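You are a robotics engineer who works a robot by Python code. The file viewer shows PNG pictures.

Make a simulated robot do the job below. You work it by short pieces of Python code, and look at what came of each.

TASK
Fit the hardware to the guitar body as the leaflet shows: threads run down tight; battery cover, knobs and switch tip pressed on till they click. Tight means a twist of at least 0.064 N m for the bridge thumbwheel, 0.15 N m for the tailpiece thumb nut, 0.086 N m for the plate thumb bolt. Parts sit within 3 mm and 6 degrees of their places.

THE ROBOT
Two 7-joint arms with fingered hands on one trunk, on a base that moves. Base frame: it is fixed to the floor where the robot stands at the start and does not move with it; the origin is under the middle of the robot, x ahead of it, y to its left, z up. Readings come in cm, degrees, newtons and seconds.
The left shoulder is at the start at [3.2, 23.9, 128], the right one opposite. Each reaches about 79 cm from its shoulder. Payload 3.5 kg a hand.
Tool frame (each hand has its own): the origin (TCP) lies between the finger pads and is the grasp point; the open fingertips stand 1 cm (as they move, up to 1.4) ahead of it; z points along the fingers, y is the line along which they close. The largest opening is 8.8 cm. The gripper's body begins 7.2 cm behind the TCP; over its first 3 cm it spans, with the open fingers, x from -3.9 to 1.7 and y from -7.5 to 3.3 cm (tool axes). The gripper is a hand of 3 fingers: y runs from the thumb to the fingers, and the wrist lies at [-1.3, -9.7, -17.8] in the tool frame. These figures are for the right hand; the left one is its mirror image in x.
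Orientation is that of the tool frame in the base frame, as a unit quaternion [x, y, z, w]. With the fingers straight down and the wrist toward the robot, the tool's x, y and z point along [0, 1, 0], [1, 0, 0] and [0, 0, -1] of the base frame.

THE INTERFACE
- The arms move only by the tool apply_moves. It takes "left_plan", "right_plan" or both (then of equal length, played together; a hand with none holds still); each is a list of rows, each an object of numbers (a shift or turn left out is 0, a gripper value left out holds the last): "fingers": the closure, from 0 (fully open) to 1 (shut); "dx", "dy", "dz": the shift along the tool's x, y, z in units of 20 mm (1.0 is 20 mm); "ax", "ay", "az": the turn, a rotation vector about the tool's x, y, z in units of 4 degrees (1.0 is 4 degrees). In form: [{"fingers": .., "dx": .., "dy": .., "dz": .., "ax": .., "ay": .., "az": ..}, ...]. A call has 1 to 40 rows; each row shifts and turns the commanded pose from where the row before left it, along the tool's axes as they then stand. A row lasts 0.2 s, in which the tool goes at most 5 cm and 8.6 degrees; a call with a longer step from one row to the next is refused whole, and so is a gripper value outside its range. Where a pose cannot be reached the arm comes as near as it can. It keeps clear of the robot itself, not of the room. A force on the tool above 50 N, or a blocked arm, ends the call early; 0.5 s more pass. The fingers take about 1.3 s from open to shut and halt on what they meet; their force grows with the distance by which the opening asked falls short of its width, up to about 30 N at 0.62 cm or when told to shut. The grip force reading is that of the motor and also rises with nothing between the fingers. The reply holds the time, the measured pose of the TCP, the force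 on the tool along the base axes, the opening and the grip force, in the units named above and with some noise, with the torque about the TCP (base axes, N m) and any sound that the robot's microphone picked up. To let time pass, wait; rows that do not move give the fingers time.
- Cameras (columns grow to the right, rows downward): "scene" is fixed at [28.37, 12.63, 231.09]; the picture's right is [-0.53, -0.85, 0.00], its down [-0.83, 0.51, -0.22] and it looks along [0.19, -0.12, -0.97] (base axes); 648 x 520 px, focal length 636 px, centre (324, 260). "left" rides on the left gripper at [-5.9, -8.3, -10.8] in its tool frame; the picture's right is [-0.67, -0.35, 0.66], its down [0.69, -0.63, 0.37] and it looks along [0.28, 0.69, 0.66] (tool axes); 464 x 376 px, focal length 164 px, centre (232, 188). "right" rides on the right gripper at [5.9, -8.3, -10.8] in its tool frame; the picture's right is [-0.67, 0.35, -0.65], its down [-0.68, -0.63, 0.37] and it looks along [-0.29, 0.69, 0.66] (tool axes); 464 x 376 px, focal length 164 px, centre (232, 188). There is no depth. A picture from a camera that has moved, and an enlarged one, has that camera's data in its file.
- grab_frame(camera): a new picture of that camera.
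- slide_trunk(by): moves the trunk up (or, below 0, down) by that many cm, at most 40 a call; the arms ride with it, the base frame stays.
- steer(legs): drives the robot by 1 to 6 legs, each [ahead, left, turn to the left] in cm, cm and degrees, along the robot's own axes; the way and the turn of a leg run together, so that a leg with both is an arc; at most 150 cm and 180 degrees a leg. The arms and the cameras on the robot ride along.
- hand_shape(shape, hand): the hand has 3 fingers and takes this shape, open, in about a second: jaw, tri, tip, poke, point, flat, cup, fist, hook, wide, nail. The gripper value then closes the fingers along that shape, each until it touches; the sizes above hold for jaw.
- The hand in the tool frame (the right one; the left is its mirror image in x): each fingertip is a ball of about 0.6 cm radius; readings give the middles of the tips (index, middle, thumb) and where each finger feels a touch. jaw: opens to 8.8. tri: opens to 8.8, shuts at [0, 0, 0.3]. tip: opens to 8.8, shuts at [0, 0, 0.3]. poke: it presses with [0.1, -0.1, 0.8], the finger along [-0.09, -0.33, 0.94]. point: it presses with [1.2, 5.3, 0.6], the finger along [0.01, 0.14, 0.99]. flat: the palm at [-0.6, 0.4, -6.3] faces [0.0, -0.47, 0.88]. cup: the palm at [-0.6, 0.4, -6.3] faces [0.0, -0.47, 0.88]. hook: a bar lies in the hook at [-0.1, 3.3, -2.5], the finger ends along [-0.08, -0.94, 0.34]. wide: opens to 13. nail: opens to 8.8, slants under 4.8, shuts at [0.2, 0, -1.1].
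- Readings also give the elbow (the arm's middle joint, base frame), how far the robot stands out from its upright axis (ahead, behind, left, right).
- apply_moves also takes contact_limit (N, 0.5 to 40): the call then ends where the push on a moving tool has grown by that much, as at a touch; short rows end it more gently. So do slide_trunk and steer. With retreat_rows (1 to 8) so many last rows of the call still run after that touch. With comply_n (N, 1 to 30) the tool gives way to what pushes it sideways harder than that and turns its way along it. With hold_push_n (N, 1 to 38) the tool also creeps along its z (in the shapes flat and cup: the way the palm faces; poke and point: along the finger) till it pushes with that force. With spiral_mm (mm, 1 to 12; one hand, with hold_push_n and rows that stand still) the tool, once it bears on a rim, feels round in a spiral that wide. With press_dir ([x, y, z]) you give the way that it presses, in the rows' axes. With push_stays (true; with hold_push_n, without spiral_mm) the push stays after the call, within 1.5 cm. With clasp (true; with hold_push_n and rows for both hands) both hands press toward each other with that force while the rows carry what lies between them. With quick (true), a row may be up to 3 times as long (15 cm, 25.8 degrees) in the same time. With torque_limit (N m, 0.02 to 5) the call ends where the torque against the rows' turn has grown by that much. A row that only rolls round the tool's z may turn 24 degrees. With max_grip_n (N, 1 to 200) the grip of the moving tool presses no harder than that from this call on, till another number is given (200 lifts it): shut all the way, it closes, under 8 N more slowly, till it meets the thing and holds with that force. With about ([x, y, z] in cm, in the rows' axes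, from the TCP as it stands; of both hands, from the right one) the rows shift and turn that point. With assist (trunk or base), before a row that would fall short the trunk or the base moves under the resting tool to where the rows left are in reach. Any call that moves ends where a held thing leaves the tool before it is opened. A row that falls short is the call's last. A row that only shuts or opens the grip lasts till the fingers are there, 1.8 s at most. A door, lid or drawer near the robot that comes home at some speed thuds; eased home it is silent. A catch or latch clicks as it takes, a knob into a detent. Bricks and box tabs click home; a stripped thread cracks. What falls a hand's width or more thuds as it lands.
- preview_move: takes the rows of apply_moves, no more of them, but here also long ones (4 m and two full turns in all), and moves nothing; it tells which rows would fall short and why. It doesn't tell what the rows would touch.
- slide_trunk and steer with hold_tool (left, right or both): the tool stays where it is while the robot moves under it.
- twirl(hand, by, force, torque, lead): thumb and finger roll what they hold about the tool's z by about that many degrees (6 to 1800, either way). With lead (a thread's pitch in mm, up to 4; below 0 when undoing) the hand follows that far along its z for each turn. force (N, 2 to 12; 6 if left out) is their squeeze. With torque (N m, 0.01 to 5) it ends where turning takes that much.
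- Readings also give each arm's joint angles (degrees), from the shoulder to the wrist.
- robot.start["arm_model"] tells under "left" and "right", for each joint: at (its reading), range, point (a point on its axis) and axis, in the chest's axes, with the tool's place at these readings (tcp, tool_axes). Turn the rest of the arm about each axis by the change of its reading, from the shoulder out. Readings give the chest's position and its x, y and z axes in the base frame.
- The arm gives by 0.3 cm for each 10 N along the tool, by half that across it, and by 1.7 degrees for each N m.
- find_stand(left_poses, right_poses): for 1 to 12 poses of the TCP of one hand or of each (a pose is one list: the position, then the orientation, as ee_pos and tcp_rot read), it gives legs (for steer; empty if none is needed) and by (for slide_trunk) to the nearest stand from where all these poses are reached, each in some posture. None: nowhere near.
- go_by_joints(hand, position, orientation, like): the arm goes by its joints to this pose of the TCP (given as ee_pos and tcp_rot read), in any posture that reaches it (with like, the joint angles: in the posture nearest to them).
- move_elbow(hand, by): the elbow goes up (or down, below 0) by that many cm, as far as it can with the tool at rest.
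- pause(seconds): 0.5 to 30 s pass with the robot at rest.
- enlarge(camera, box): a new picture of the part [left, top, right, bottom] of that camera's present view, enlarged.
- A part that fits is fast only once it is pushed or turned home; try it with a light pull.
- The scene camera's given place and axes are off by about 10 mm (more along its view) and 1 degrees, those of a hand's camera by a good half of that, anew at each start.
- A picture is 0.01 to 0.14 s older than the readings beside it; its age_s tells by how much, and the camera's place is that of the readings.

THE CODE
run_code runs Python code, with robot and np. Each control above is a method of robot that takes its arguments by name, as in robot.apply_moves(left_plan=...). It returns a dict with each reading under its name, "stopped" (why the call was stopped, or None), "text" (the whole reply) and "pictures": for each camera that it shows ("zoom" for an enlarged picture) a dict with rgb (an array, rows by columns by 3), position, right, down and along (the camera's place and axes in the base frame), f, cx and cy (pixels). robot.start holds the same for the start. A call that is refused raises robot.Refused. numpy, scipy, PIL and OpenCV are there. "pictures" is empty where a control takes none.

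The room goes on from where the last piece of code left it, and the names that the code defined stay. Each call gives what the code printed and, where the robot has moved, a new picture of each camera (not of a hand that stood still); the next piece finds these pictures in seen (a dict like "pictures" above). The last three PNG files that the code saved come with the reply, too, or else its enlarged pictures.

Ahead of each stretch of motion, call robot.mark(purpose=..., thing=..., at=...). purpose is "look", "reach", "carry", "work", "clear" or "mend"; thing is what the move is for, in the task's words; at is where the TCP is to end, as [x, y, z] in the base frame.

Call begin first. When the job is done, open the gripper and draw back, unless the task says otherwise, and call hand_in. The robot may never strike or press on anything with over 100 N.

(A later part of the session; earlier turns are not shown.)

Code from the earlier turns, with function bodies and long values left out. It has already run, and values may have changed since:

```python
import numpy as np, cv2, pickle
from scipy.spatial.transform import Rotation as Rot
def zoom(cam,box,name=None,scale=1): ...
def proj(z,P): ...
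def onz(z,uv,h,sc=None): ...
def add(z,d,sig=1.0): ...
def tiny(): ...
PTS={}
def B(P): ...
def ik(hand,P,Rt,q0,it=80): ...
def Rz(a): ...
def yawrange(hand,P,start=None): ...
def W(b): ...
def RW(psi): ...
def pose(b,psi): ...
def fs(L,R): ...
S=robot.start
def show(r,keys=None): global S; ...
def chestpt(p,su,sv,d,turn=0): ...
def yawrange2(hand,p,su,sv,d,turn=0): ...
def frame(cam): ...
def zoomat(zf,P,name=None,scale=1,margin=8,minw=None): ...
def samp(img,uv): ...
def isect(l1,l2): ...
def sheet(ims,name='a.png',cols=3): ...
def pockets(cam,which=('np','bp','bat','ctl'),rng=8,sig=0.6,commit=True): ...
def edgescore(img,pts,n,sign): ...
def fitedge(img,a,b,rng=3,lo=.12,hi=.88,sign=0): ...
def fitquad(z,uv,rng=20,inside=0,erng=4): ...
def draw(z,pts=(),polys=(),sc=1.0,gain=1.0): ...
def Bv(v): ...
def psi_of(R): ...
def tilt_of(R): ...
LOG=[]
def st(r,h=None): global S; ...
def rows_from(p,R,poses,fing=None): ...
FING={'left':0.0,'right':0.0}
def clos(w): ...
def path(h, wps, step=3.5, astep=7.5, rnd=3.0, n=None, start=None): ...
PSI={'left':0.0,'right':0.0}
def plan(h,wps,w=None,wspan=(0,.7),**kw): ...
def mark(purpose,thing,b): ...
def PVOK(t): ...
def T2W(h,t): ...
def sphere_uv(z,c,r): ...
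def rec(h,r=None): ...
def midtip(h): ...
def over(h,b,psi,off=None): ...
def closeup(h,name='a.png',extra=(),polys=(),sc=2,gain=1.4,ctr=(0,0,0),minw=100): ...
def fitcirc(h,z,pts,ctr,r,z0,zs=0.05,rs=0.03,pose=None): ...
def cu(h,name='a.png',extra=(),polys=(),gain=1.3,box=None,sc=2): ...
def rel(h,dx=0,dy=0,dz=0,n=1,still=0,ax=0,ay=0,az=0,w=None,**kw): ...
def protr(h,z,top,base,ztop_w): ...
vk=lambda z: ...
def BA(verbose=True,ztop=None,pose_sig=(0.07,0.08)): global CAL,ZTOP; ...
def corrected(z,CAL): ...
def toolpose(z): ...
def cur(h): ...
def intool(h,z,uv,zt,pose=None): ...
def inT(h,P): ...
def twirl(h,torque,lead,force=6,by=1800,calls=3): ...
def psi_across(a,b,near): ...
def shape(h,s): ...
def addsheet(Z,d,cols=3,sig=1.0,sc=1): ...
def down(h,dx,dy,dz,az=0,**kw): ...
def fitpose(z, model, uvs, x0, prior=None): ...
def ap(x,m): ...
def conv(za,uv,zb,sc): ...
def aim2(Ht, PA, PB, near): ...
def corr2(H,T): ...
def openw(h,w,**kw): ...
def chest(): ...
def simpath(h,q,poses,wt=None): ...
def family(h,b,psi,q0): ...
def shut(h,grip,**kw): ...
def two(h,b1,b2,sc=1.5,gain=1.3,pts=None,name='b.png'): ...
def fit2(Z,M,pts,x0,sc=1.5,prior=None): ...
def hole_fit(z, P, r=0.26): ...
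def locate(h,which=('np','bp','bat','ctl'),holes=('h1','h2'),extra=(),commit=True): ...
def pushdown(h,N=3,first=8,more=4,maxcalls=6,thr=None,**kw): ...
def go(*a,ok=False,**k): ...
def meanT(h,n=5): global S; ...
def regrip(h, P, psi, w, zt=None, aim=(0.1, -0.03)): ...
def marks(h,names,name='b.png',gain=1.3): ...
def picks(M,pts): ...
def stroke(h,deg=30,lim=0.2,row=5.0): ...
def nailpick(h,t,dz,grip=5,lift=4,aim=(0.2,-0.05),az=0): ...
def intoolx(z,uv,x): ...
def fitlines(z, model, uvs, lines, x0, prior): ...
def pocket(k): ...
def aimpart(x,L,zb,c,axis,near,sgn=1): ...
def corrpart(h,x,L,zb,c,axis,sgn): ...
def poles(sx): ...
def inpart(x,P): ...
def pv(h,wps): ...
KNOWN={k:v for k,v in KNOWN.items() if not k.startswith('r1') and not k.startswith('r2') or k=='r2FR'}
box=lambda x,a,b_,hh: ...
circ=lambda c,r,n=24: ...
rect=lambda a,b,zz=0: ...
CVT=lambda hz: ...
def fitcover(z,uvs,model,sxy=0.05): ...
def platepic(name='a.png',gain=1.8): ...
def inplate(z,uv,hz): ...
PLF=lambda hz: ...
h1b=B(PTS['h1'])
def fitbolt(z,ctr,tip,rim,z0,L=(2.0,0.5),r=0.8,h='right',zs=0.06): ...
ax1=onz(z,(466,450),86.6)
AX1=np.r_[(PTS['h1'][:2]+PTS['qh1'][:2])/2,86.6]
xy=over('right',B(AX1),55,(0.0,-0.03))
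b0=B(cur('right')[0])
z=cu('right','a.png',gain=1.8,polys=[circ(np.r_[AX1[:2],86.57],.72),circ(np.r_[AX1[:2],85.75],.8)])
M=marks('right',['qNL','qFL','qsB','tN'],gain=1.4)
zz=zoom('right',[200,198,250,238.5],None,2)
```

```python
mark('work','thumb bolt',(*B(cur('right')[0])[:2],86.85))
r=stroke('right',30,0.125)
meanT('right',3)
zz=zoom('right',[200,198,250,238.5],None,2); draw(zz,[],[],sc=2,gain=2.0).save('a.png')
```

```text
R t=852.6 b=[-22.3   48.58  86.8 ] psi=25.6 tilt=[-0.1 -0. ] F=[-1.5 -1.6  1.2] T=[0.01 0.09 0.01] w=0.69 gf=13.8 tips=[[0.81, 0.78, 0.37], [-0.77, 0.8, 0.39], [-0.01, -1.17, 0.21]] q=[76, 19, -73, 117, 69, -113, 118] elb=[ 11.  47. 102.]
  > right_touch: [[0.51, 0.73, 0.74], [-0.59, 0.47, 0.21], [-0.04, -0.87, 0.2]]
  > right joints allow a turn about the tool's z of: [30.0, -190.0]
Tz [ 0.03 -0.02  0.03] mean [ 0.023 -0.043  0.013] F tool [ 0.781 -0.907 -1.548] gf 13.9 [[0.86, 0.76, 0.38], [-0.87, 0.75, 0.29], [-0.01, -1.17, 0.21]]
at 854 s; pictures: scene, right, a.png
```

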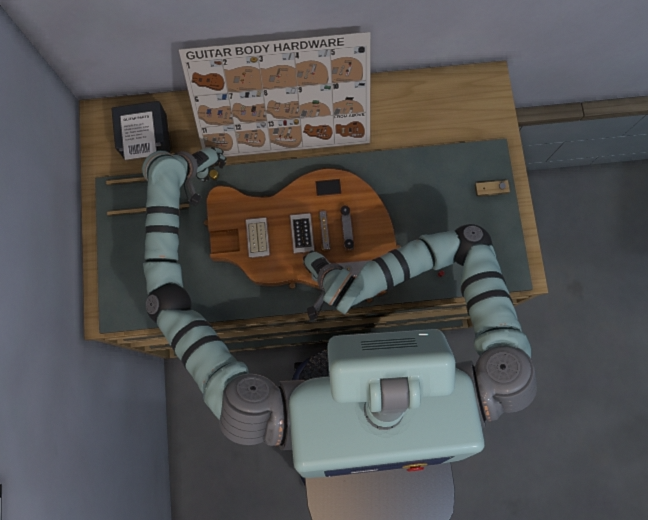

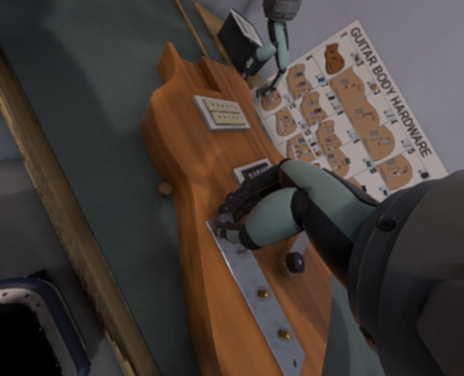

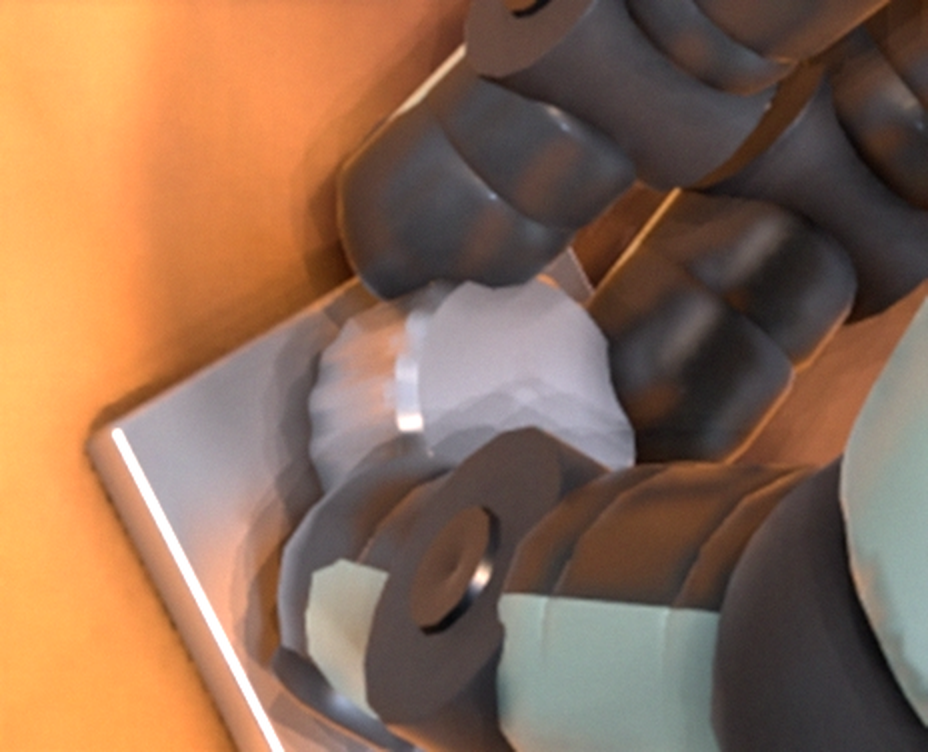

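```python
def backturn(h,deg,w=2.3,up=0.06,dx=0,dy=0):
    n=int(np.ceil(deg/15)); rows=[{'fingers':float(clos(w)),'dz':-up/2},{'dx':dx/2,'dy':dy/2},{'dx':0.0}]+[{'az':-deg/n/4} for _ in range(n)]
    t=robot.preview_move(**{h+'_plan':rows})['text']
    if not PVOK(t): raise RuntimeError(t)
    FING[h]=clos(w); r=st(robot.apply_moves(**{h+'_plan':rows}),h); PSI[h]+=deg; return r
backturn('right',140,dx=0.04,dy=-0.05)
zz=zoom('right',[200,198,250,238.5],None,2); draw(zz,[],[proj(zz,circ(np.r_[AX1[:2],86.6],.72))],sc=2,gain=1.6).save('a.png')
M=marks('right',['qsC','qsB','qsA','tN'],gain=1.4)
```

```text
R t=858.0 b=[-22.26  48.49  87.02] psi=165.2 tilt=[-0.2 -0.4] F=[0.  0.2 0.4] T=[-0.02  0.02  0.  ] w=2.26 gf=0.1 tips=[[0.72, 1.73, 0.29], [-0.78, 1.74, 0.3], [0.02, -1.84, 0.27]] q=[84, 13, -68, 74, 145, -109, -53] elb=[  6.  48. 105.]
  > right joints allow a turn about the tool's z of: [170.0, -50.0]
at 858 s; pictures: scene, right, a.png, b.png
```

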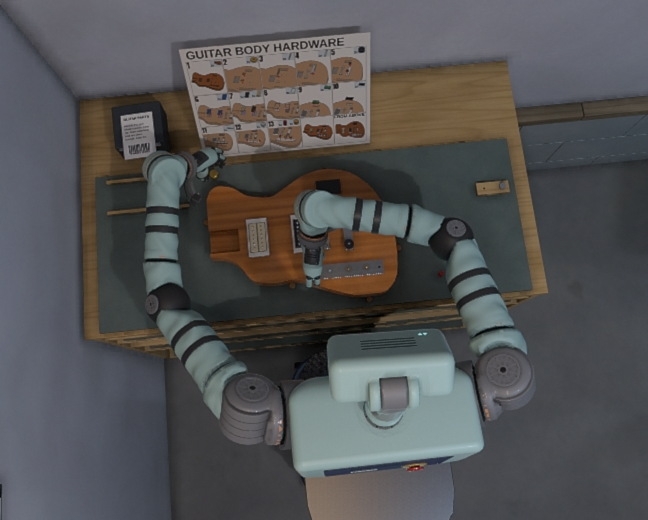

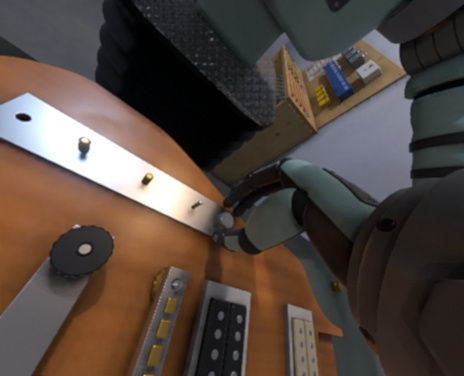

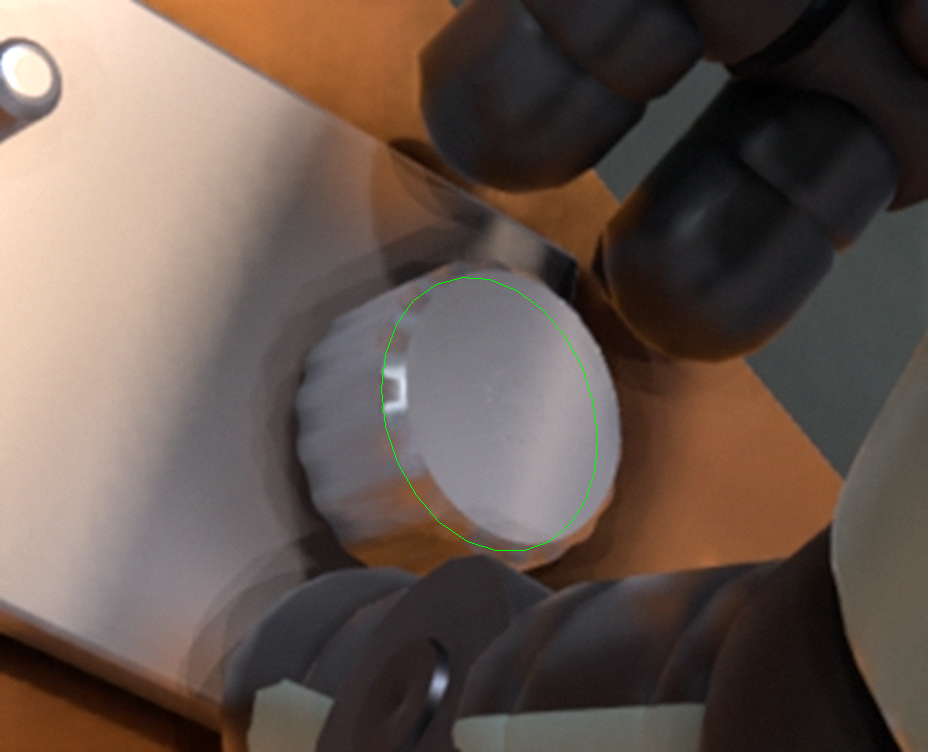

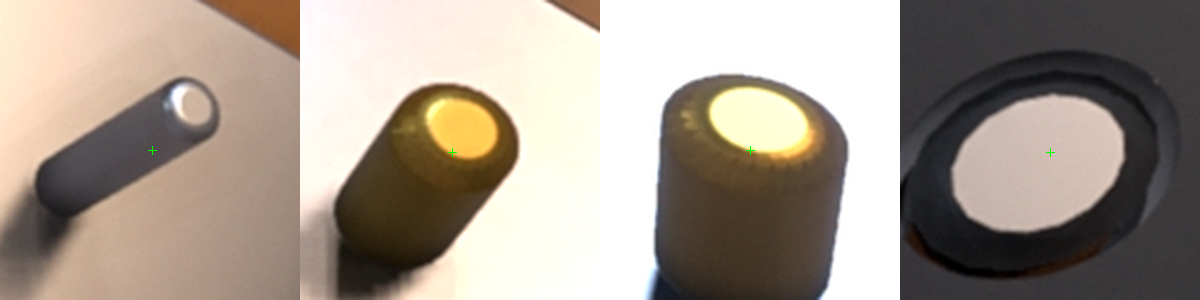

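```python
for n,cz,o in picks(M,[(190,103),(462,128),(759,118),(1038,163)]):
    q=dict(cz); q['scale']=1; add(q,{n:o},1.0)
KNOWN.pop('qsC'); add(zz,{'qNL':(581,259),'b1top':(512,405)},1.0); add(z,{'b1top':(317,381),'qNL':(87,283),'qFL':(402,321)},1.0)
sd=BA(False)
for k in ['qh1','h1','qsA','qsB','qsC','qNL','b1top']: print(k,B(PTS[k]),sd[k])
print(inT('right',PTS['b1top']),inT('right',PTS['qNL']))
tiny()
```

```text
qh1 [-22.158  48.538  85.763] [0.041 0.03  0.063]
h1 [-22.2    48.457  85.473] [0.021 0.021 0.033]
qsA [-10.315  48.488  86.967] [0.04  0.024 0.066]
qsB [-14.454  48.489  86.855] [0.025 0.023 0.037]
qsC [-18.781  48.525  87.264] [0.03  0.039 0.063]
qNL [-23.144  46.863  85.702] [0.026 0.029 0.036]
b1top [-22.209  48.474  86.621] [0.026 0.033 0.041]
[ 0.078 -0.029  0.26 ] [-0.409  1.762  1.193]
at 858 s; pictures: t.png
```

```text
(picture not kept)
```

```python
robot.apply_moves(right_plan=[{'dx':0.02,'dz':0.065}])
shut('right',14)
r=stroke('right',135,0.12,row=5.0)
meanT('right',3)
zz=zoom('right',[200,198,250,238.5],None,2); draw(zz,[],[],sc=2,gain=2.0).save('a.png')
```

```text
R t=859.7 b=[-22.18  48.13  86.92] psi=165.0 tilt=[-0.1 -0.4] F=[-1.  -0.8  2.1] T=[0.03 0.01 0.06] w=1.27 gf=12.3 tips=[[0.71, 1.29, 0.43], [-0.8, 0.88, 0.45], [-0.02, -1.68, 0.34]] q=[84, 13, -68, 74, 145, -109, -53] elb=[  6.  48. 105.]
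  > left_mean force: [-0.07, 0.12, -0.28]
  > right_mean force: [-0.29, 0.48, 1.72]
  > right_touch: [-, [-0.61, 0.58, 0.64], [0.27, -2.01, 0.97]]
  > right joints allow a turn about the tool's z of: [170.0, -50.0]
R t=866.1 b=[-21.94  48.84  86.8 ] psi=34.9 tilt=[0.  0.5] F=[ 4.4  1.5 -0.5] T=[-0.03  0.03  0.04] w=0.57 gf=14.1 tips=[[0.83, 1.15, 0.42], [-0.81, 0.22, 0.08], [-0.66, -0.63, 0.11]] q=[77, 23, -74, 118, 66, -102, 105] elb=[ 13.  48. 103.]
  > right_touch: [[0.58, 1.12, 0.93], -, [-0.48, -0.5, 0.18]]
  > right joints allow a turn about the tool's z of: [40.0, -310.0]
  > stopped in row 27 (right hand): the torque grew by the amount asked; the commanded pose is now the measured one
  STOP stopped in row 27 (right hand): the torque grew by the amount asked; the commanded pose is now the measured one
Tz [0.03 0.08 0.06] mean [ 0.043 -0.007  0.057] F tool [-3.076 -1.597  0.039] gf 13.9 [[0.83, 1.15, 0.42], [-0.81, 0.22, 0.08], [-0.66, -0.63, 0.11]]
at 868 s; pictures: scene, right, a.png
```

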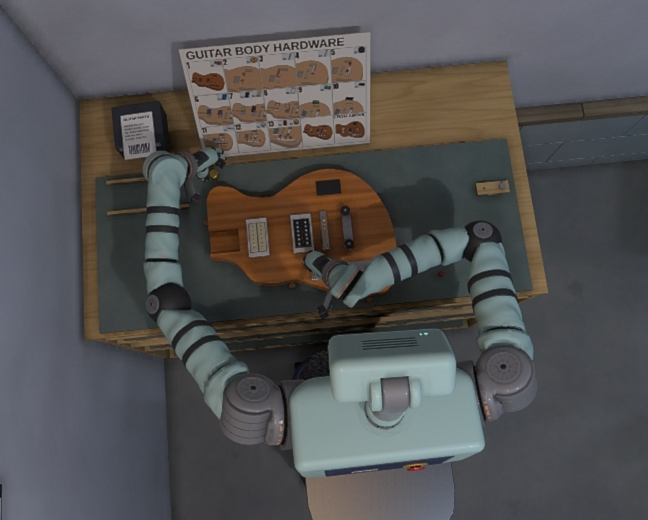

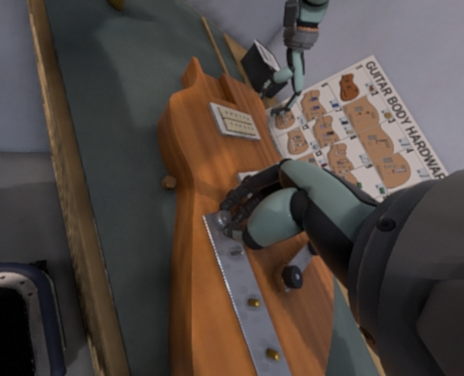

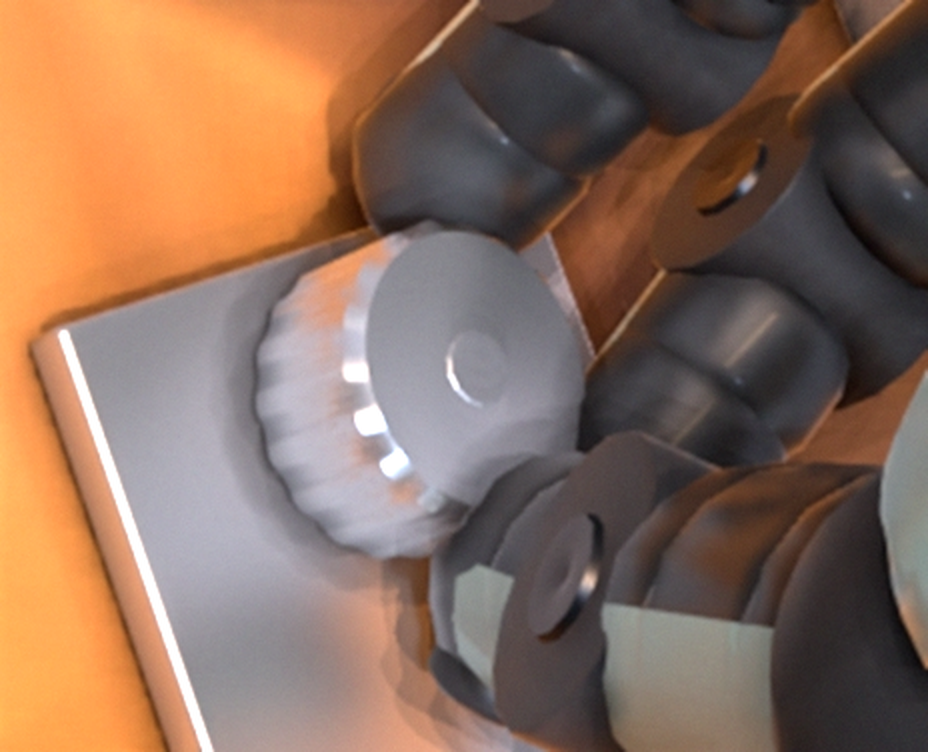

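```python
mark('mend','thumb bolt',(h1b[0],h1b[1],86.85))
t=intool('right',zz,(476,366),0.15); print(t)
def backturn2(h,deg,d,w=2.05,up=0.15):
    n=max(1,int(np.ceil(deg/15))); rows=[{'fingers':float(clos(w))},{'dx':float(d[0]/2),'dy':float(d[1]/2),'dz':-up/2},{'dx':0.0}]+[{'az':-deg/n/4} for _ in range(n)]
    FING[h]=clos(w); r=st(robot.apply_moves(**{h+'_plan':rows}),h); PSI[h]=psi_of(cur(h)[1]); return r
backturn2('right',35,(t[0]-0.03,t[1]+0.05))
zz=zoom('right',[200,198,250,238.5],None,2); draw(zz,[],[proj(zz,circ(PTS['b1top'],.72))],sc=2,gain=1.8).save('a.png')
M=marks('right',['qNL','qsC','qsB','tN'],gain=1.4)
```

```text
[ 0.421 -0.081  0.15 ]
R t=870.0 b=[-22.41  48.51  87.01] psi=70.1 tilt=[-0.5  0.6] F=[-0.5  0.8 -0.1] T=[-0.   -0.01  0.02] w=2.18 gf=0.0 tips=[[0.66, 1.62, 0.28], [-0.68, 1.67, 0.27], [0.07, -1.68, 0.23]] q=[76, 30, -72, 115, 71, -71, 53] elb=[ 16.  48. 104.]
  > right joints allow a turn about the tool's z of: [80.0, -150.0]
at 870 s; pictures: scene, right, a.png, b.png
```

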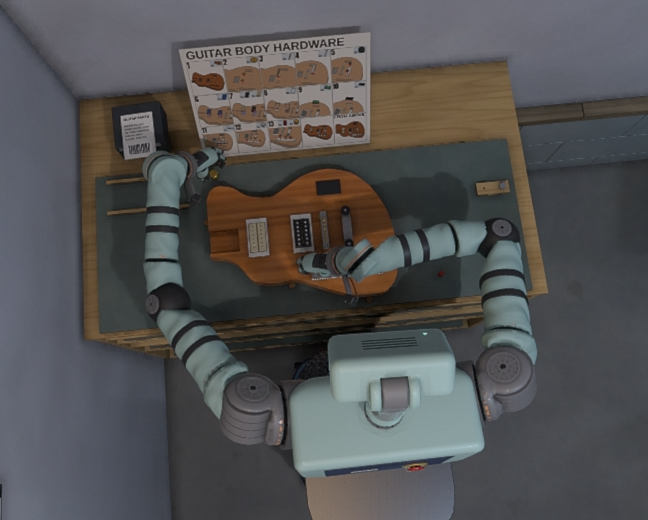

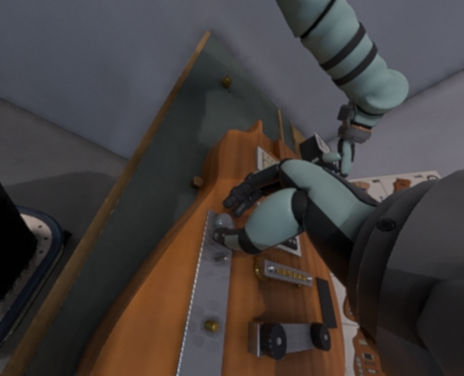

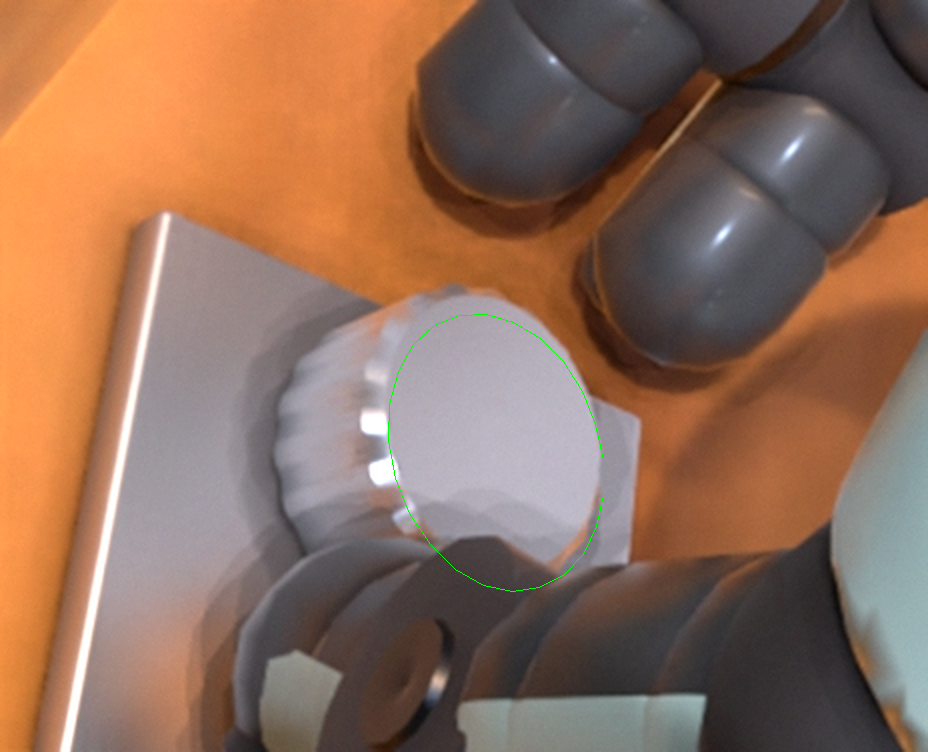

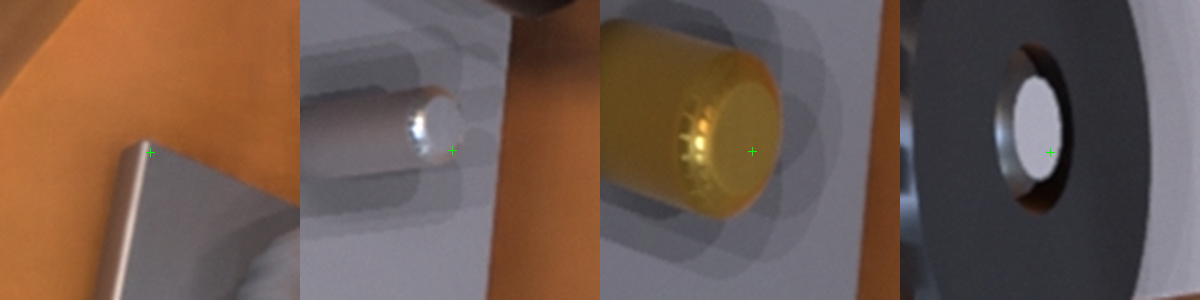

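```python
locate('right',which=(),holes=(),extra=picks(M,[(144,141),(442,122),(745,139),(1038,127)]))
print([ (B(onz(zz,(496,433),hz)).round(2),inT('right',onz(zz,(496,433),hz)).round(2)) for hz in (86.55,86.62)], inT('right',PTS['b1top']))
t=inT('right',PTS['b1top'])
mark('work','thumb bolt',(h1b[0],h1b[1],86.85))
robot.apply_moves(right_plan=[{'dx':float(t[0]-0.03)/2,'dy':float(t[1]+0.05)/2,'dz':0.03}])
pushdown('right',1.5,first=4,more=2,maxcalls=3)
robot.apply_moves(right_plan=[{'dz':-0.035}])
shut('right',14)
zz=zoom('right',[200,198,250,238.5],None,2); draw(zz,[],[],sc=2,gain=2.0).save('a.png')
```

```text
locate right 4 corr [ 0.038  0.065 -0.035 -0.042  0.056  0.028] res {'qNL': 0.6, 'qsC': 4.6, 'qsB': 4.5, 'tN': 1.0}
[(array([-22.27,  48.57,  86.55]), array([-0.03, -0.06,  0.49])), (array([-22.23,  48.52,  86.62]), array([ 0.01, -0.11,  0.42]))] [ 0.045 -0.146  0.418]
R t=871.4 b=[-22.14  48.41  86.89] psi=69.8 tilt=[-0.3  0.5] F=[-1.   0.2  1.6] T=[0. 0. 0.] w=2.22 gf=0.1 tips=[[0.66, 1.62, 0.28], [-0.68, 1.67, 0.27], [0.07, -1.68, 0.23]] q=[76, 30, -72, 115, 71, -71, 53] elb=[ 16.  47. 104.]
  > left_mean force: [-0.04, 0.17, -0.29]
  > right_mean force: [-0.08, 0.14, 1.24]
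  > right_touch: [-, -, [0.33, -1.92, 0.95]]
  > right joints allow a turn about the tool's z of: [80.0, -270.0]
R t=873.6 b=[-22.13  48.39  86.88] psi=69.8 tilt=[-0.4  0.5] F=[-0.2 -1.4 -0.4] T=[0.   0.   0.01] w=1.05 gf=9.9 tips=[[0.78, 0.94, 0.34], [-0.83, 1.01, 0.27], [0.07, -1.07, 0.23]] q=[76, 30, -72, 115, 71, -71, 53] elb=[ 16.  48. 104.]
  > left_mean force: [0.17, 0.13, 0.14]
  > right_mean force: [-0.24, 0.34, 0.23]
  > right_touch: [[0.56, 0.63, 0.28], [-0.48, 0.65, 0.28], [-0.03, -0.79, 0.29]]
  > right joints allow a turn about the tool's z of: [80.0, -270.0]
at 874 s; pictures: scene, right, a.png
```

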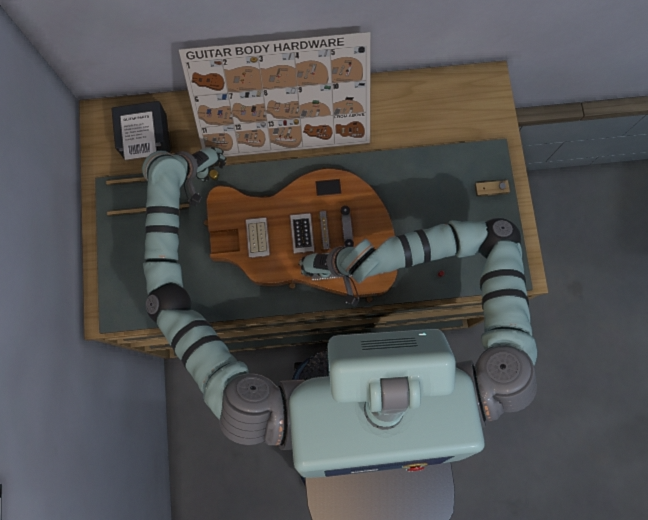

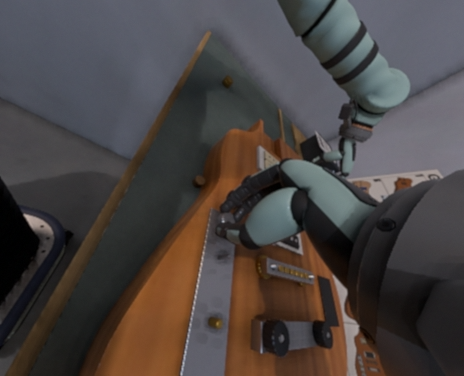

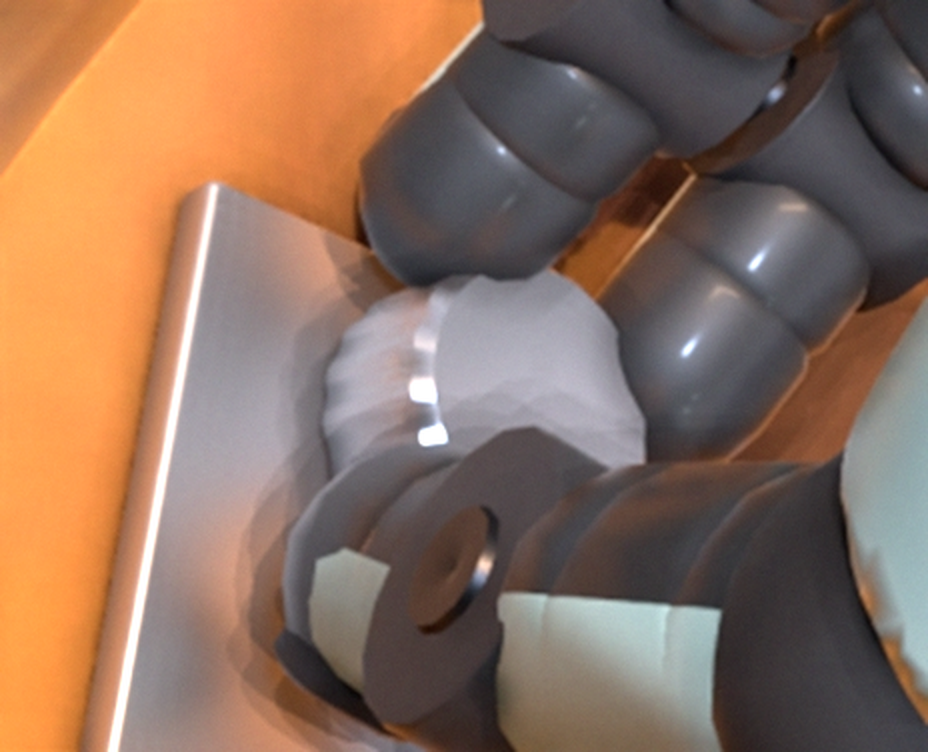

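```python
def Tax(h,n=3,axis=(0.03,-0.05)):
    global S
    T=[S[h+'_wrist_torque']];F=[]
    for i in range(n):
        r=robot.pause(seconds=0.5); T.append(r[h+'_wrist_torque']); F.append(r[h+'_mean force'])
    S=r; R=Rot.from_quat(r[h+'_tcp_rot']).as_matrix(); Ft=R.T@np.mean(F,0); T=np.array(T)
    print('Tz',T[:,2],'mean %.3f'%T[:,2].mean(),'F tool',Ft,'gf',r[h+'_finger_force'],r[h+'_fingertips'],r.get(h+'_touch')); return T[:,2].mean()
r=stroke('right',25,0.125)
Tm=Tax('right',2)
zz=zoom('right',[200,198,250,238.5],None,2); draw(zz,[],[],sc=2,gain=2.0).save('a.png')
```

```text
R t=875.1 b=[-22.28  48.31  86.85] psi=44.8 tilt=[-0.1  0.5] F=[-0.  -1.4 -0.1] T=[-0.04  0.01  0.03] w=1.02 gf=12.7 tips=[[0.78, 0.94, 0.34], [-0.83, 1.01, 0.27], [-0.19, -1.1, 0.13]] q=[76, 25, -74, 119, 64, -93, 92] elb=[ 14.  48. 103.]
  > right_touch: [[0.5, 0.7, 0.29], [-0.55, 0.71, 0.32], [-0.13, -0.74, 0.32]]
  > right joints allow a turn about the tool's z of: [50.0, -300.0]
Tz [0.03 0.02 0.03] mean 0.027 F tool [ 2.497 -1.696 -0.509] gf 13.9 [[0.68, 0.89, 0.34], [-0.83, 1.01, 0.27], [-0.19, -1.1, 0.13]] [[0.55, 0.72, 0.29], [-0.49, 0.69, 0.32], [-0.06, -0.68, 0.19]]
at 876 s; pictures: scene, right, a.png
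```

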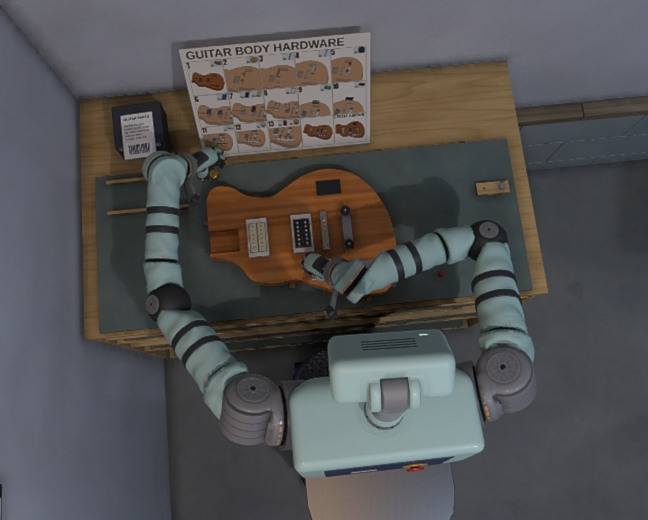

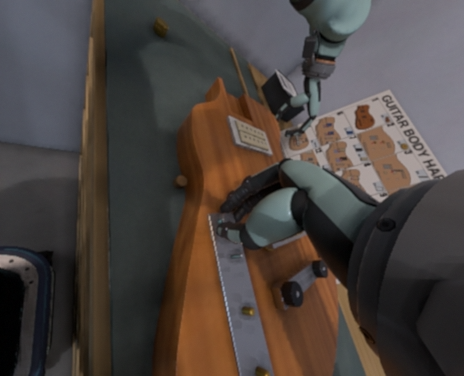

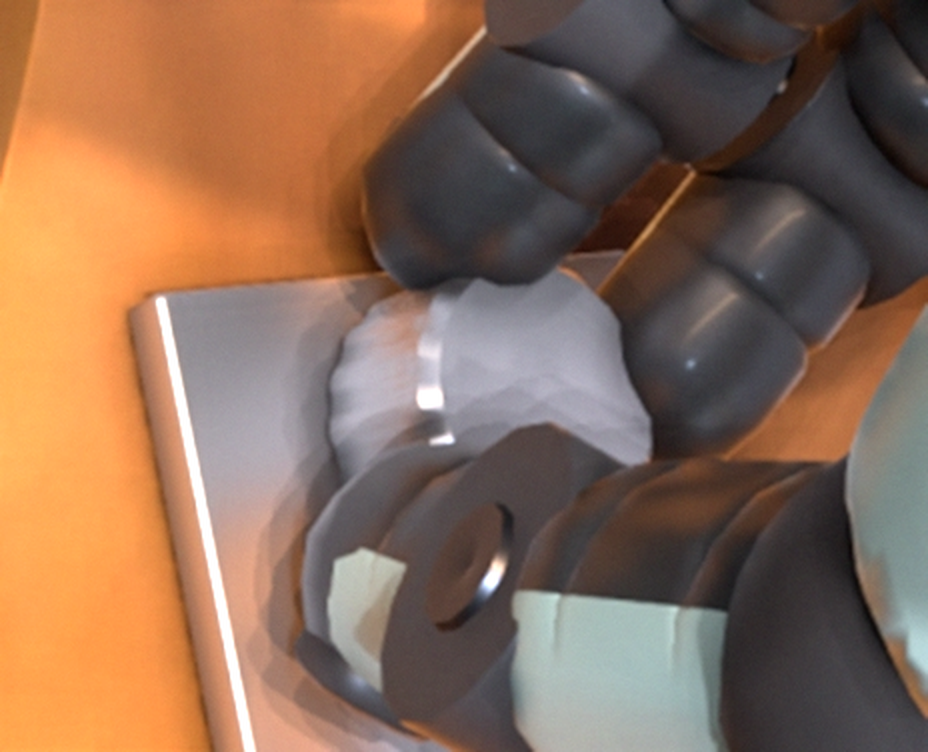

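```python
rows=[{'az':1.25,'dx':0.012,'dy':-0.008}]*5
r=st(robot.apply_moves(right_plan=rows,torque_limit=0.11),'right'); PSI['right']=psi_of(cur('right')[1])
Tm=Tax('right',2)
zz=zoom('right',[200,198,250,238.5],None,2); draw(zz,[],[],sc=2,gain=2.0).save('a.png')
```

```text
R t=877.4 b=[-22.2   48.29  86.86] psi=19.7 tilt=[-0.3  0.4] F=[-0.7 -0.3  1. ] T=[ 0.02 -0.01  0.01] w=1.0 gf=10.6 tips=[[0.84, 0.87, 0.26], [-0.83, 1.01, 0.27], [-0.19, -1.1, 0.13]] q=[78, 18, -75, 117, 72, -118, 129] elb=[ 10.  47. 103.]
  > right_touch: [[0.52, 0.69, 0.27], [-0.57, 0.71, 0.41], [-0.16, -0.67, 0.17]]
  > right joints allow a turn about the tool's z of: [30.0, -320.0]
Tz [ 0.01  0.03 -0.01] mean 0.010 F tool [ 0.511 -0.005 -1.203] gf 10.5 [[0.69, 0.98, 0.36], [-0.83, 1.01, 0.27], [-0.19, -1.1, 0.13]] [[0.43, 0.78, 0.35], [-0.49, 0.7, 0.49], [-0.07, -0.71, 0.2]]
at 878 s; pictures: scene, right, a.png
```

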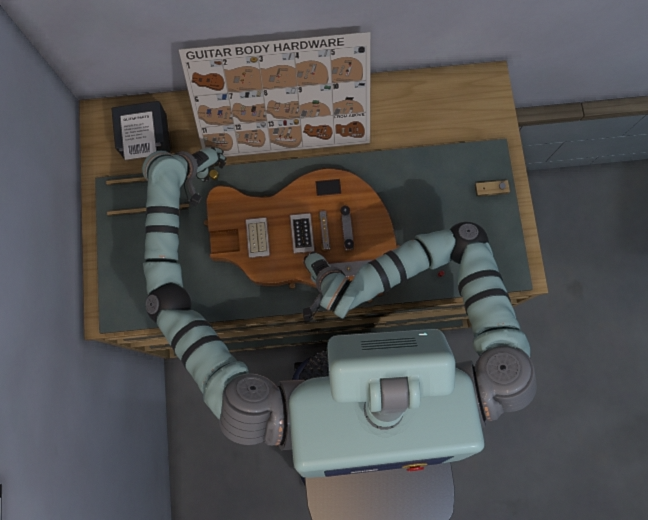

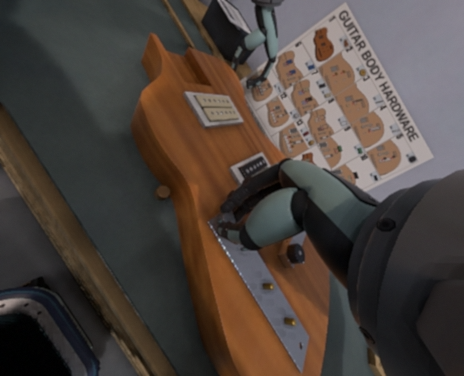

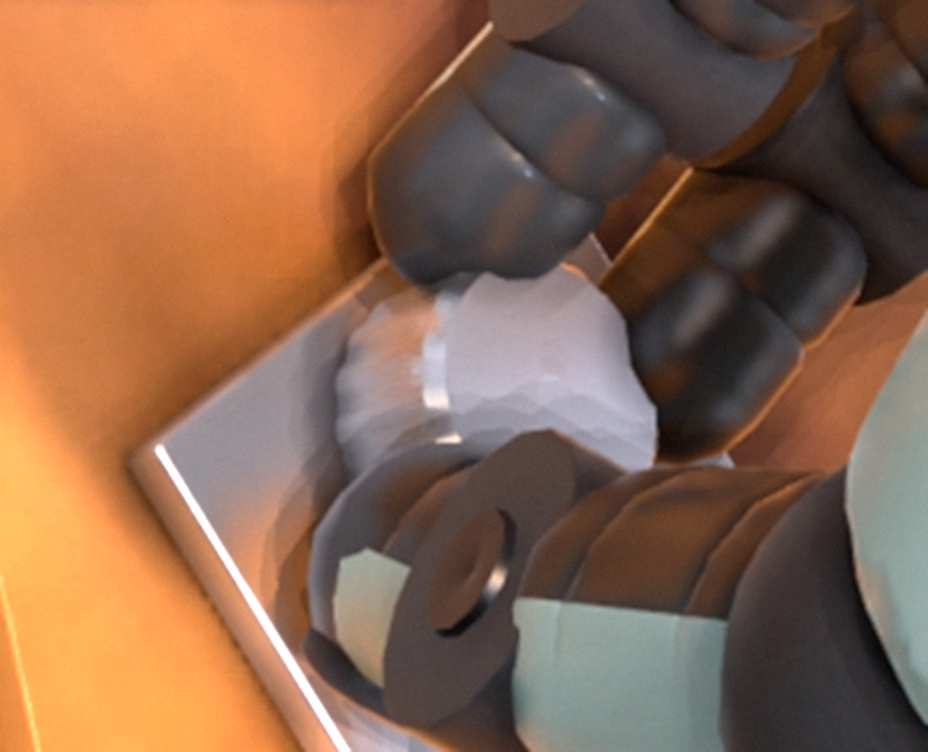

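```python
def touches(h):
    t=S.get(h+'_touch'); 
    if t is None: return []
    if isinstance(t,str): t=eval(t.replace(', -,',', None,').replace('[-,','[None,').replace(', -]',', None]').replace(', -,',', None,'))
    return [x for x in t if x is not None and not isinstance(x,str)]
def cycle(h,deg=50,w=1.95,lim=0.12,grip=14,d=(0,0,0)):
    global S
    n=4; rows=[{'fingers':float(clos(w))},{'dx':float(d[0]/2),'dy':float(d[1]/2),'dz':float(d[2]/2)}]+[{'az':-deg/n/4} for _ in range(n)]
    robot.apply_moves(**{h+'_plan':rows}); PSI[h]+=deg
    FING[h]=1.0; r=robot.apply_moves(**{h+'_plan':[{'fingers':1.0},{'dx':0},{'dx':0}]},max_grip_n=grip); S=r; LOG.append(r['text'])
    T=touches(h); R=Rot.from_quat(r[h+'_tcp_rot']).as_matrix(); print('grip',r[h+'_finger_force'],T,'F',np.round(R.T@np.array(r[h+'_mean force']),1))
    if len(T)<3 or max(x[2] for x in T)>0.8: print('bad grip'); return 'bad'
    r=robot.apply_moves(**{h+'_plan':[{'az':1.25}]*int(deg/5)+[{'dx':0}]*2},torque_limit=lim); S=r; LOG.append(r['text'])
    R=Rot.from_quat(r[h+'_tcp_rot']).as_matrix(); PSI[h]=psi_of(R)
    print(' t',r['time_s'],'psi %.0f'%PSI[h],'Tz',r[h+'_wrist_torque'][2],'F',np.round(R.T@np.array(r.get(h+'_mean force',r[h+'_contact_force'])),1),'tips',r[h+'_fingertips'],touches(h),r['stopped'],r.get('heard'))
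    if r['stopped']: return 'stop'
    if r[h+'_wrist_torque'][2]>0.06 or abs(r[h+'_fingertips'][2][0])>0.4: return 'rise'
print(S['right_touch'],touches('right'))
for k in range(4):
    res=cycle('right')
    if res: break
print(res); Tm=Tax('right',2)
zz=zoom('right',[200,198,250,238.5],None,2); draw(zz,[],[],sc=2,gain=2.0).save('a.png')
```

```text
[[0.43, 0.78, 0.35], [-0.49, 0.7, 0.49], [-0.07, -0.71, 0.2]] [[0.43, 0.78, 0.35], [-0.49, 0.7, 0.49], [-0.07, -0.71, 0.2]]
grip 9.5 [[0.45, 0.53, 0.26], [-0.57, 0.86, 0.43], [-0.1, -0.69, 0.18]] F [ 0.5  0.6 -0.1]
 t 884.9 psi 20 Tz 0.04 F [ 3.8  1.3 -0.3] tips [[0.67, 0.87, 0.31], [-0.58, 1.07, 0.39], [-0.03, -1.21, 0.21]] [[0.37, 0.68, 0.26], [-0.5, 0.81, 0.38], [0.09, -0.71, 0.23]] None None
grip 9.8 [[0.36, 0.51, 0.33], [-0.65, 0.77, 0.36], [0.02, -0.81, 0.16]] F [ 0.7 -0.1 -0.5]
 t 892.3 psi 20 Tz 0.03 F [ 3.5  1.1 -0.5] tips [[0.75, 0.6, 0.23], [-0.7, 1.11, 0.33], [0.11, -1.02, 0.14]] [[0.37, 0.54, 0.25], [-0.61, 0.84, 0.42], [-0.03, -0.55, 0.22]] None None
grip 9.4 [[0.47, 0.39, 0.31], [-0.51, 0.67, 0.47], [0.01, -0.85, 0.21]] F [ 0.1  0.  -0.5]
 t 900.2 psi 20 Tz 0.05 F [3.3 2.3 0.1] tips [[0.8, 0.61, 0.32], [-0.74, 0.99, 0.25], [0.08, -1.14, 0.28]] [[0.53, 0.37, 0.31], [-0.61, 0.72, 0.43], [0.0, -0.66, 0.18]] None None
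grip 14.1 [[0.4, 0.46, 0.32], [-0.57, 0.8, 0.44], [-0.08, -0.7, 0.46]] F [ 0.6 -1.  -1.9]
 t 908.1 psi 20 Tz 0.08 F [ 4.2 -0.  -0.2] tips [[0.87, 0.73, 0.35], [-0.85, 1.21, 0.34], [-0.08, -0.82, 0.19]] [[0.47, 0.45, 0.21], [-0.66, 0.95, 0.41], [-0.06, -0.51, 0.19]] None None
rise
Tz [0.08 0.07 0.04] mean 0.063 F tool [4.048 0.005 0.031] gf 14.0 [[0.87, 0.73, 0.35], [-0.85, 1.21, 0.34], [-0.08, -0.82, 0.19]] [[0.47, 0.52, 0.3], [-0.56, 0.89, 0.42], [-0.05, -0.5, 0.11]]
at 909 s; pictures: scene, right, a.png
```

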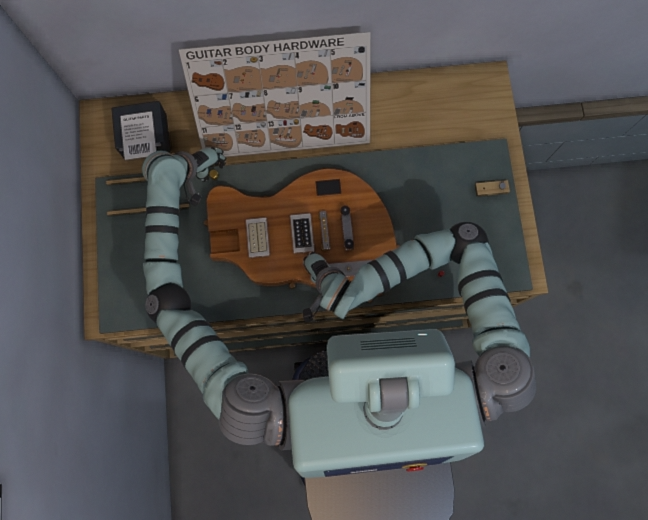

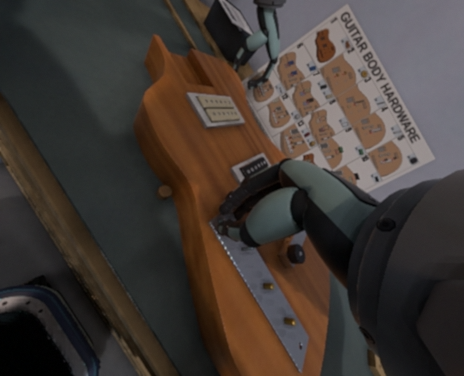

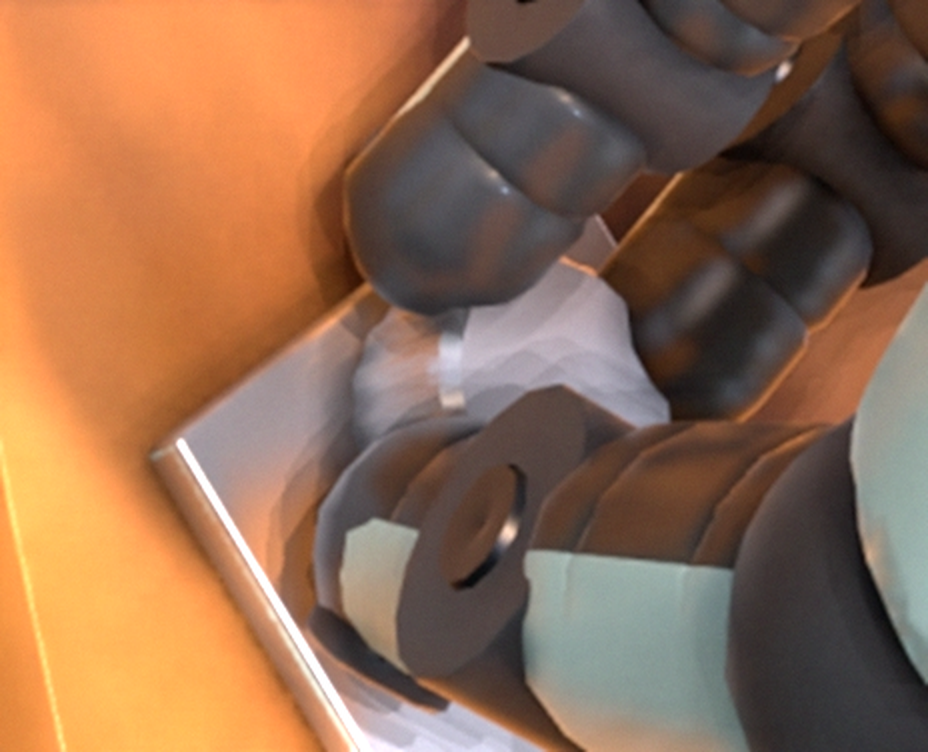

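```python
for tx in LOG:
    if 'right_shape: tri' in tx or 'left_shape: tri' in tx:
        d=dict(l.split(': ',1) for l in tx.split('\n') if ': ' in l)
        tt=float(d['time_s'])
        if 370<tt<560:
            for h in('left','right'):
                if d[h+'_shape']=='tri' and h+'_touch' in d:
                    R=Rot.from_quat(eval(d[h+'_tcp_rot'])).as_matrix()
                    print(tt,h,'psi %.0f'%psi_of(R),d[h+'_wrist_torque'],np.round(R.T@np.array(eval(d[h+'_contact_force'])),1),d[h+'_finger_force'],d[h+'_fingertips'],d[h+'_touch'])
zs=zoom('scene',[285,245,365,309],'a.png',1.6)
```

```text
384.6 right psi 100 [0.05, -0.01, -0.05] [-0.   1.   0.1] 15.4 [[0.73, 1.24, 0.38], [-0.73, 1.13, 0.28], [-0.02, -1.51, 0.13]] [[0.64, 0.87, 0.39], [-0.51, 0.9, 0.28], [0.06, -1.12, 0.17]]
391.7 right psi 60 [0.01, 0.03, 0.06] [ 6.8 -1.6 -0.5] 20.2 [[0.82, 0.88, 0.25], [-1.04, 1.23, 0.27], [0.06, -1.4, 0.09]] [[0.6, 0.62, 0.28], [-0.86, 0.99, 0.29], [0.01, -1.05, 0.18]]
392.2 right psi 60 [0.01, 0.0, 0.08] [ 4.8 -2.  -1.3] 19.8 [[0.82, 0.88, 0.25], [-1.04, 1.23, 0.27], [0.06, -1.4, 0.09]] [[0.61, 0.72, 0.26], [-0.77, 0.97, 0.33], [-0.02, -0.99, 0.15]]
400.6 right psi 100 [0.02, -0.03, 0.06] [-0.1 -0.5 -0.1] 10.8 [[0.72, 1.27, 0.28], [-0.67, 1.31, 0.3], [-0.03, -1.38, 0.22]] [[0.47, 1.05, 0.32], [-0.42, 1.02, 0.29], [-0.05, -1.0, 0.29]]
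402.2 right psi 70 [0.04, -0.03, 0.2] [-0.   1.1  0.1] 15.8 [[0.68, 1.11, 0.17], [-0.67, 1.31, 0.3], [-0.56, -1.45, 0.2]] [[0.5, 0.9, 0.3], [-0.59, 1.0, 0.3], [-0.3, -1.11, 0.16]]
525.5 left psi -20 [-0.02, 0.02, 0.0] [-0.7 -0.7  0.3] 10.7 [[-0.73, 1.46, 0.27], [0.83, 1.38, 0.36], [0.16, -1.44, 0.28]] [[-0.57, 0.98, 0.33], [0.71, 0.86, 0.29], [-0.07, -0.94, 0.14]]
527.2 left psi -50 [-0.05, -0.05, 0.19] [ 5.3 -2.2  0.2] 16.3 [[-0.84, 1.36, 0.37], [0.91, 1.11, 0.19], [-0.45, -1.28, 0.2]] [[-0.62, 1.16, 0.3], [0.46, 0.92, 0.6], [-0.42, -0.92, 0.11]]
at 909 s; pictures: a.png
```

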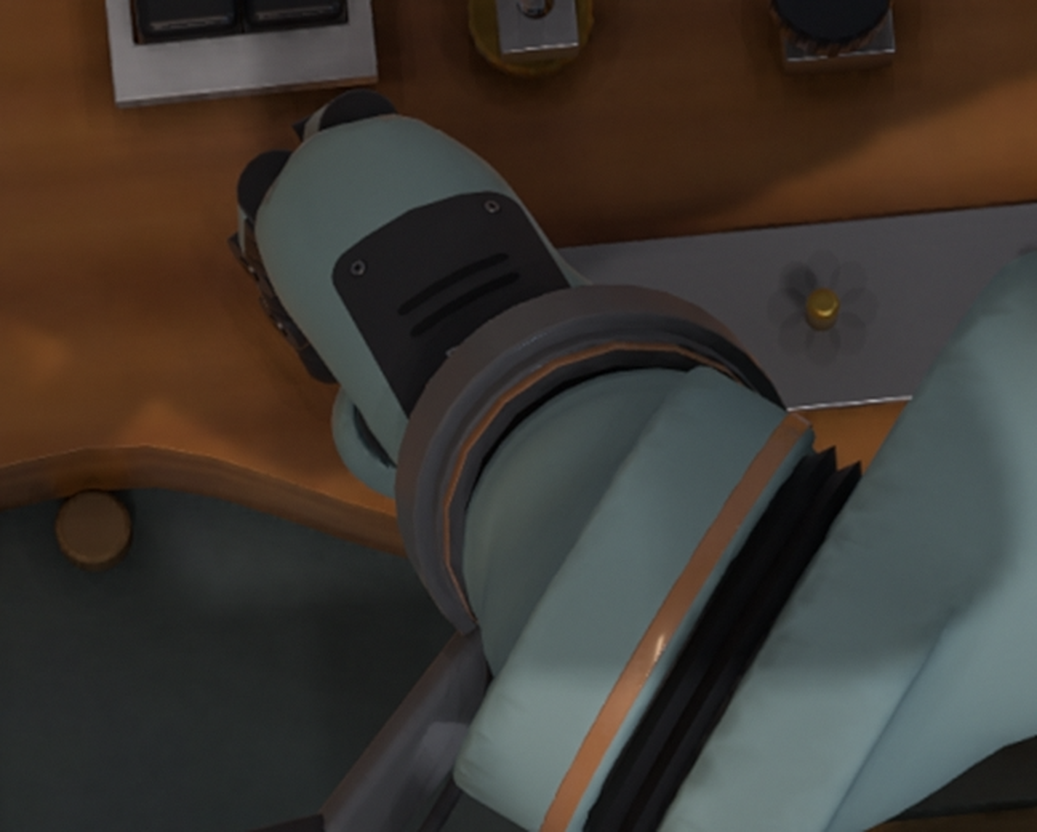

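```python
def regrip2(h,deg,d,w=1.95,grip=14,feel=True):
    n=max(2,int(np.ceil(deg/13))); rows=[{'fingers':float(clos(w))},{'dz':-0.02}]+[{'az':-deg/n/4} for _ in range(n)]+[{'dx':float(d[0]/2),'dy':float(d[1]/2)}]
    FING[h]=clos(w); robot.apply_moves(**{h+'_plan':rows}); PSI[h]+=deg
    if feel:
        pushdown(h,1.5,first=3,more=2,maxcalls=3); robot.apply_moves(**{h+'_plan':[{'dz':-0.025}]})
    return shut(h,grip)
regrip2('right',50,(-0.22,0.04))
zA=zoom('right',[200,198,250,238.5],None,2); draw(zA,[],[],sc=2,gain=2.0).save('a.png')
```

```text
R t=913.3 b=[-22.2   48.51  86.84] psi=69.7 tilt=[-0.4  0.5] F=[-0.4  1.4  3.1] T=[-0.03 -0.06  0.02] w=1.99 gf=0.1 tips=[[0.8, 1.57, 0.32], [-0.64, 1.57, 0.33], [0.02, -1.61, 0.32]] q=[76, 30, -71, 115, 71, -72, 53] elb=[ 16.  47. 104.]
  > left_mean force: [-0.16, 0.27, 0.07]
  > right_mean force: [-0.03, 0.27, 0.91]
  > right_touch: [-, -, [0.31, -1.94, 0.97]]
  > right joints allow a turn about the tool's z of: [80.0, -270.0]
R t=915.4 b=[-22.17  48.41  86.79] psi=69.9 tilt=[-0.5  0.4] F=[ 1.3 -0.6  0.4] T=[-0.03  0.01  0.04] w=0.83 gf=13.6 tips=[[0.68, 1.0, 0.34], [-0.75, 0.97, 0.28], [0.03, -1.1, 0.3]] q=[76, 30, -71, 115, 71, -72, 53] elb=[ 16.  47. 104.]
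  > left_mean force: [-0.13, -0.07, 0.03]
  > right_mean force: [-0.46, -0.22, 1.51]
  > right_touch: [[0.53, 0.74, 0.36], [-0.47, 0.73, 0.49], [0.11, -0.8, 0.26]]
  > right joints allow a turn about the tool's z of: [80.0, -270.0]
at 915 s; pictures: scene, right, a.png
```

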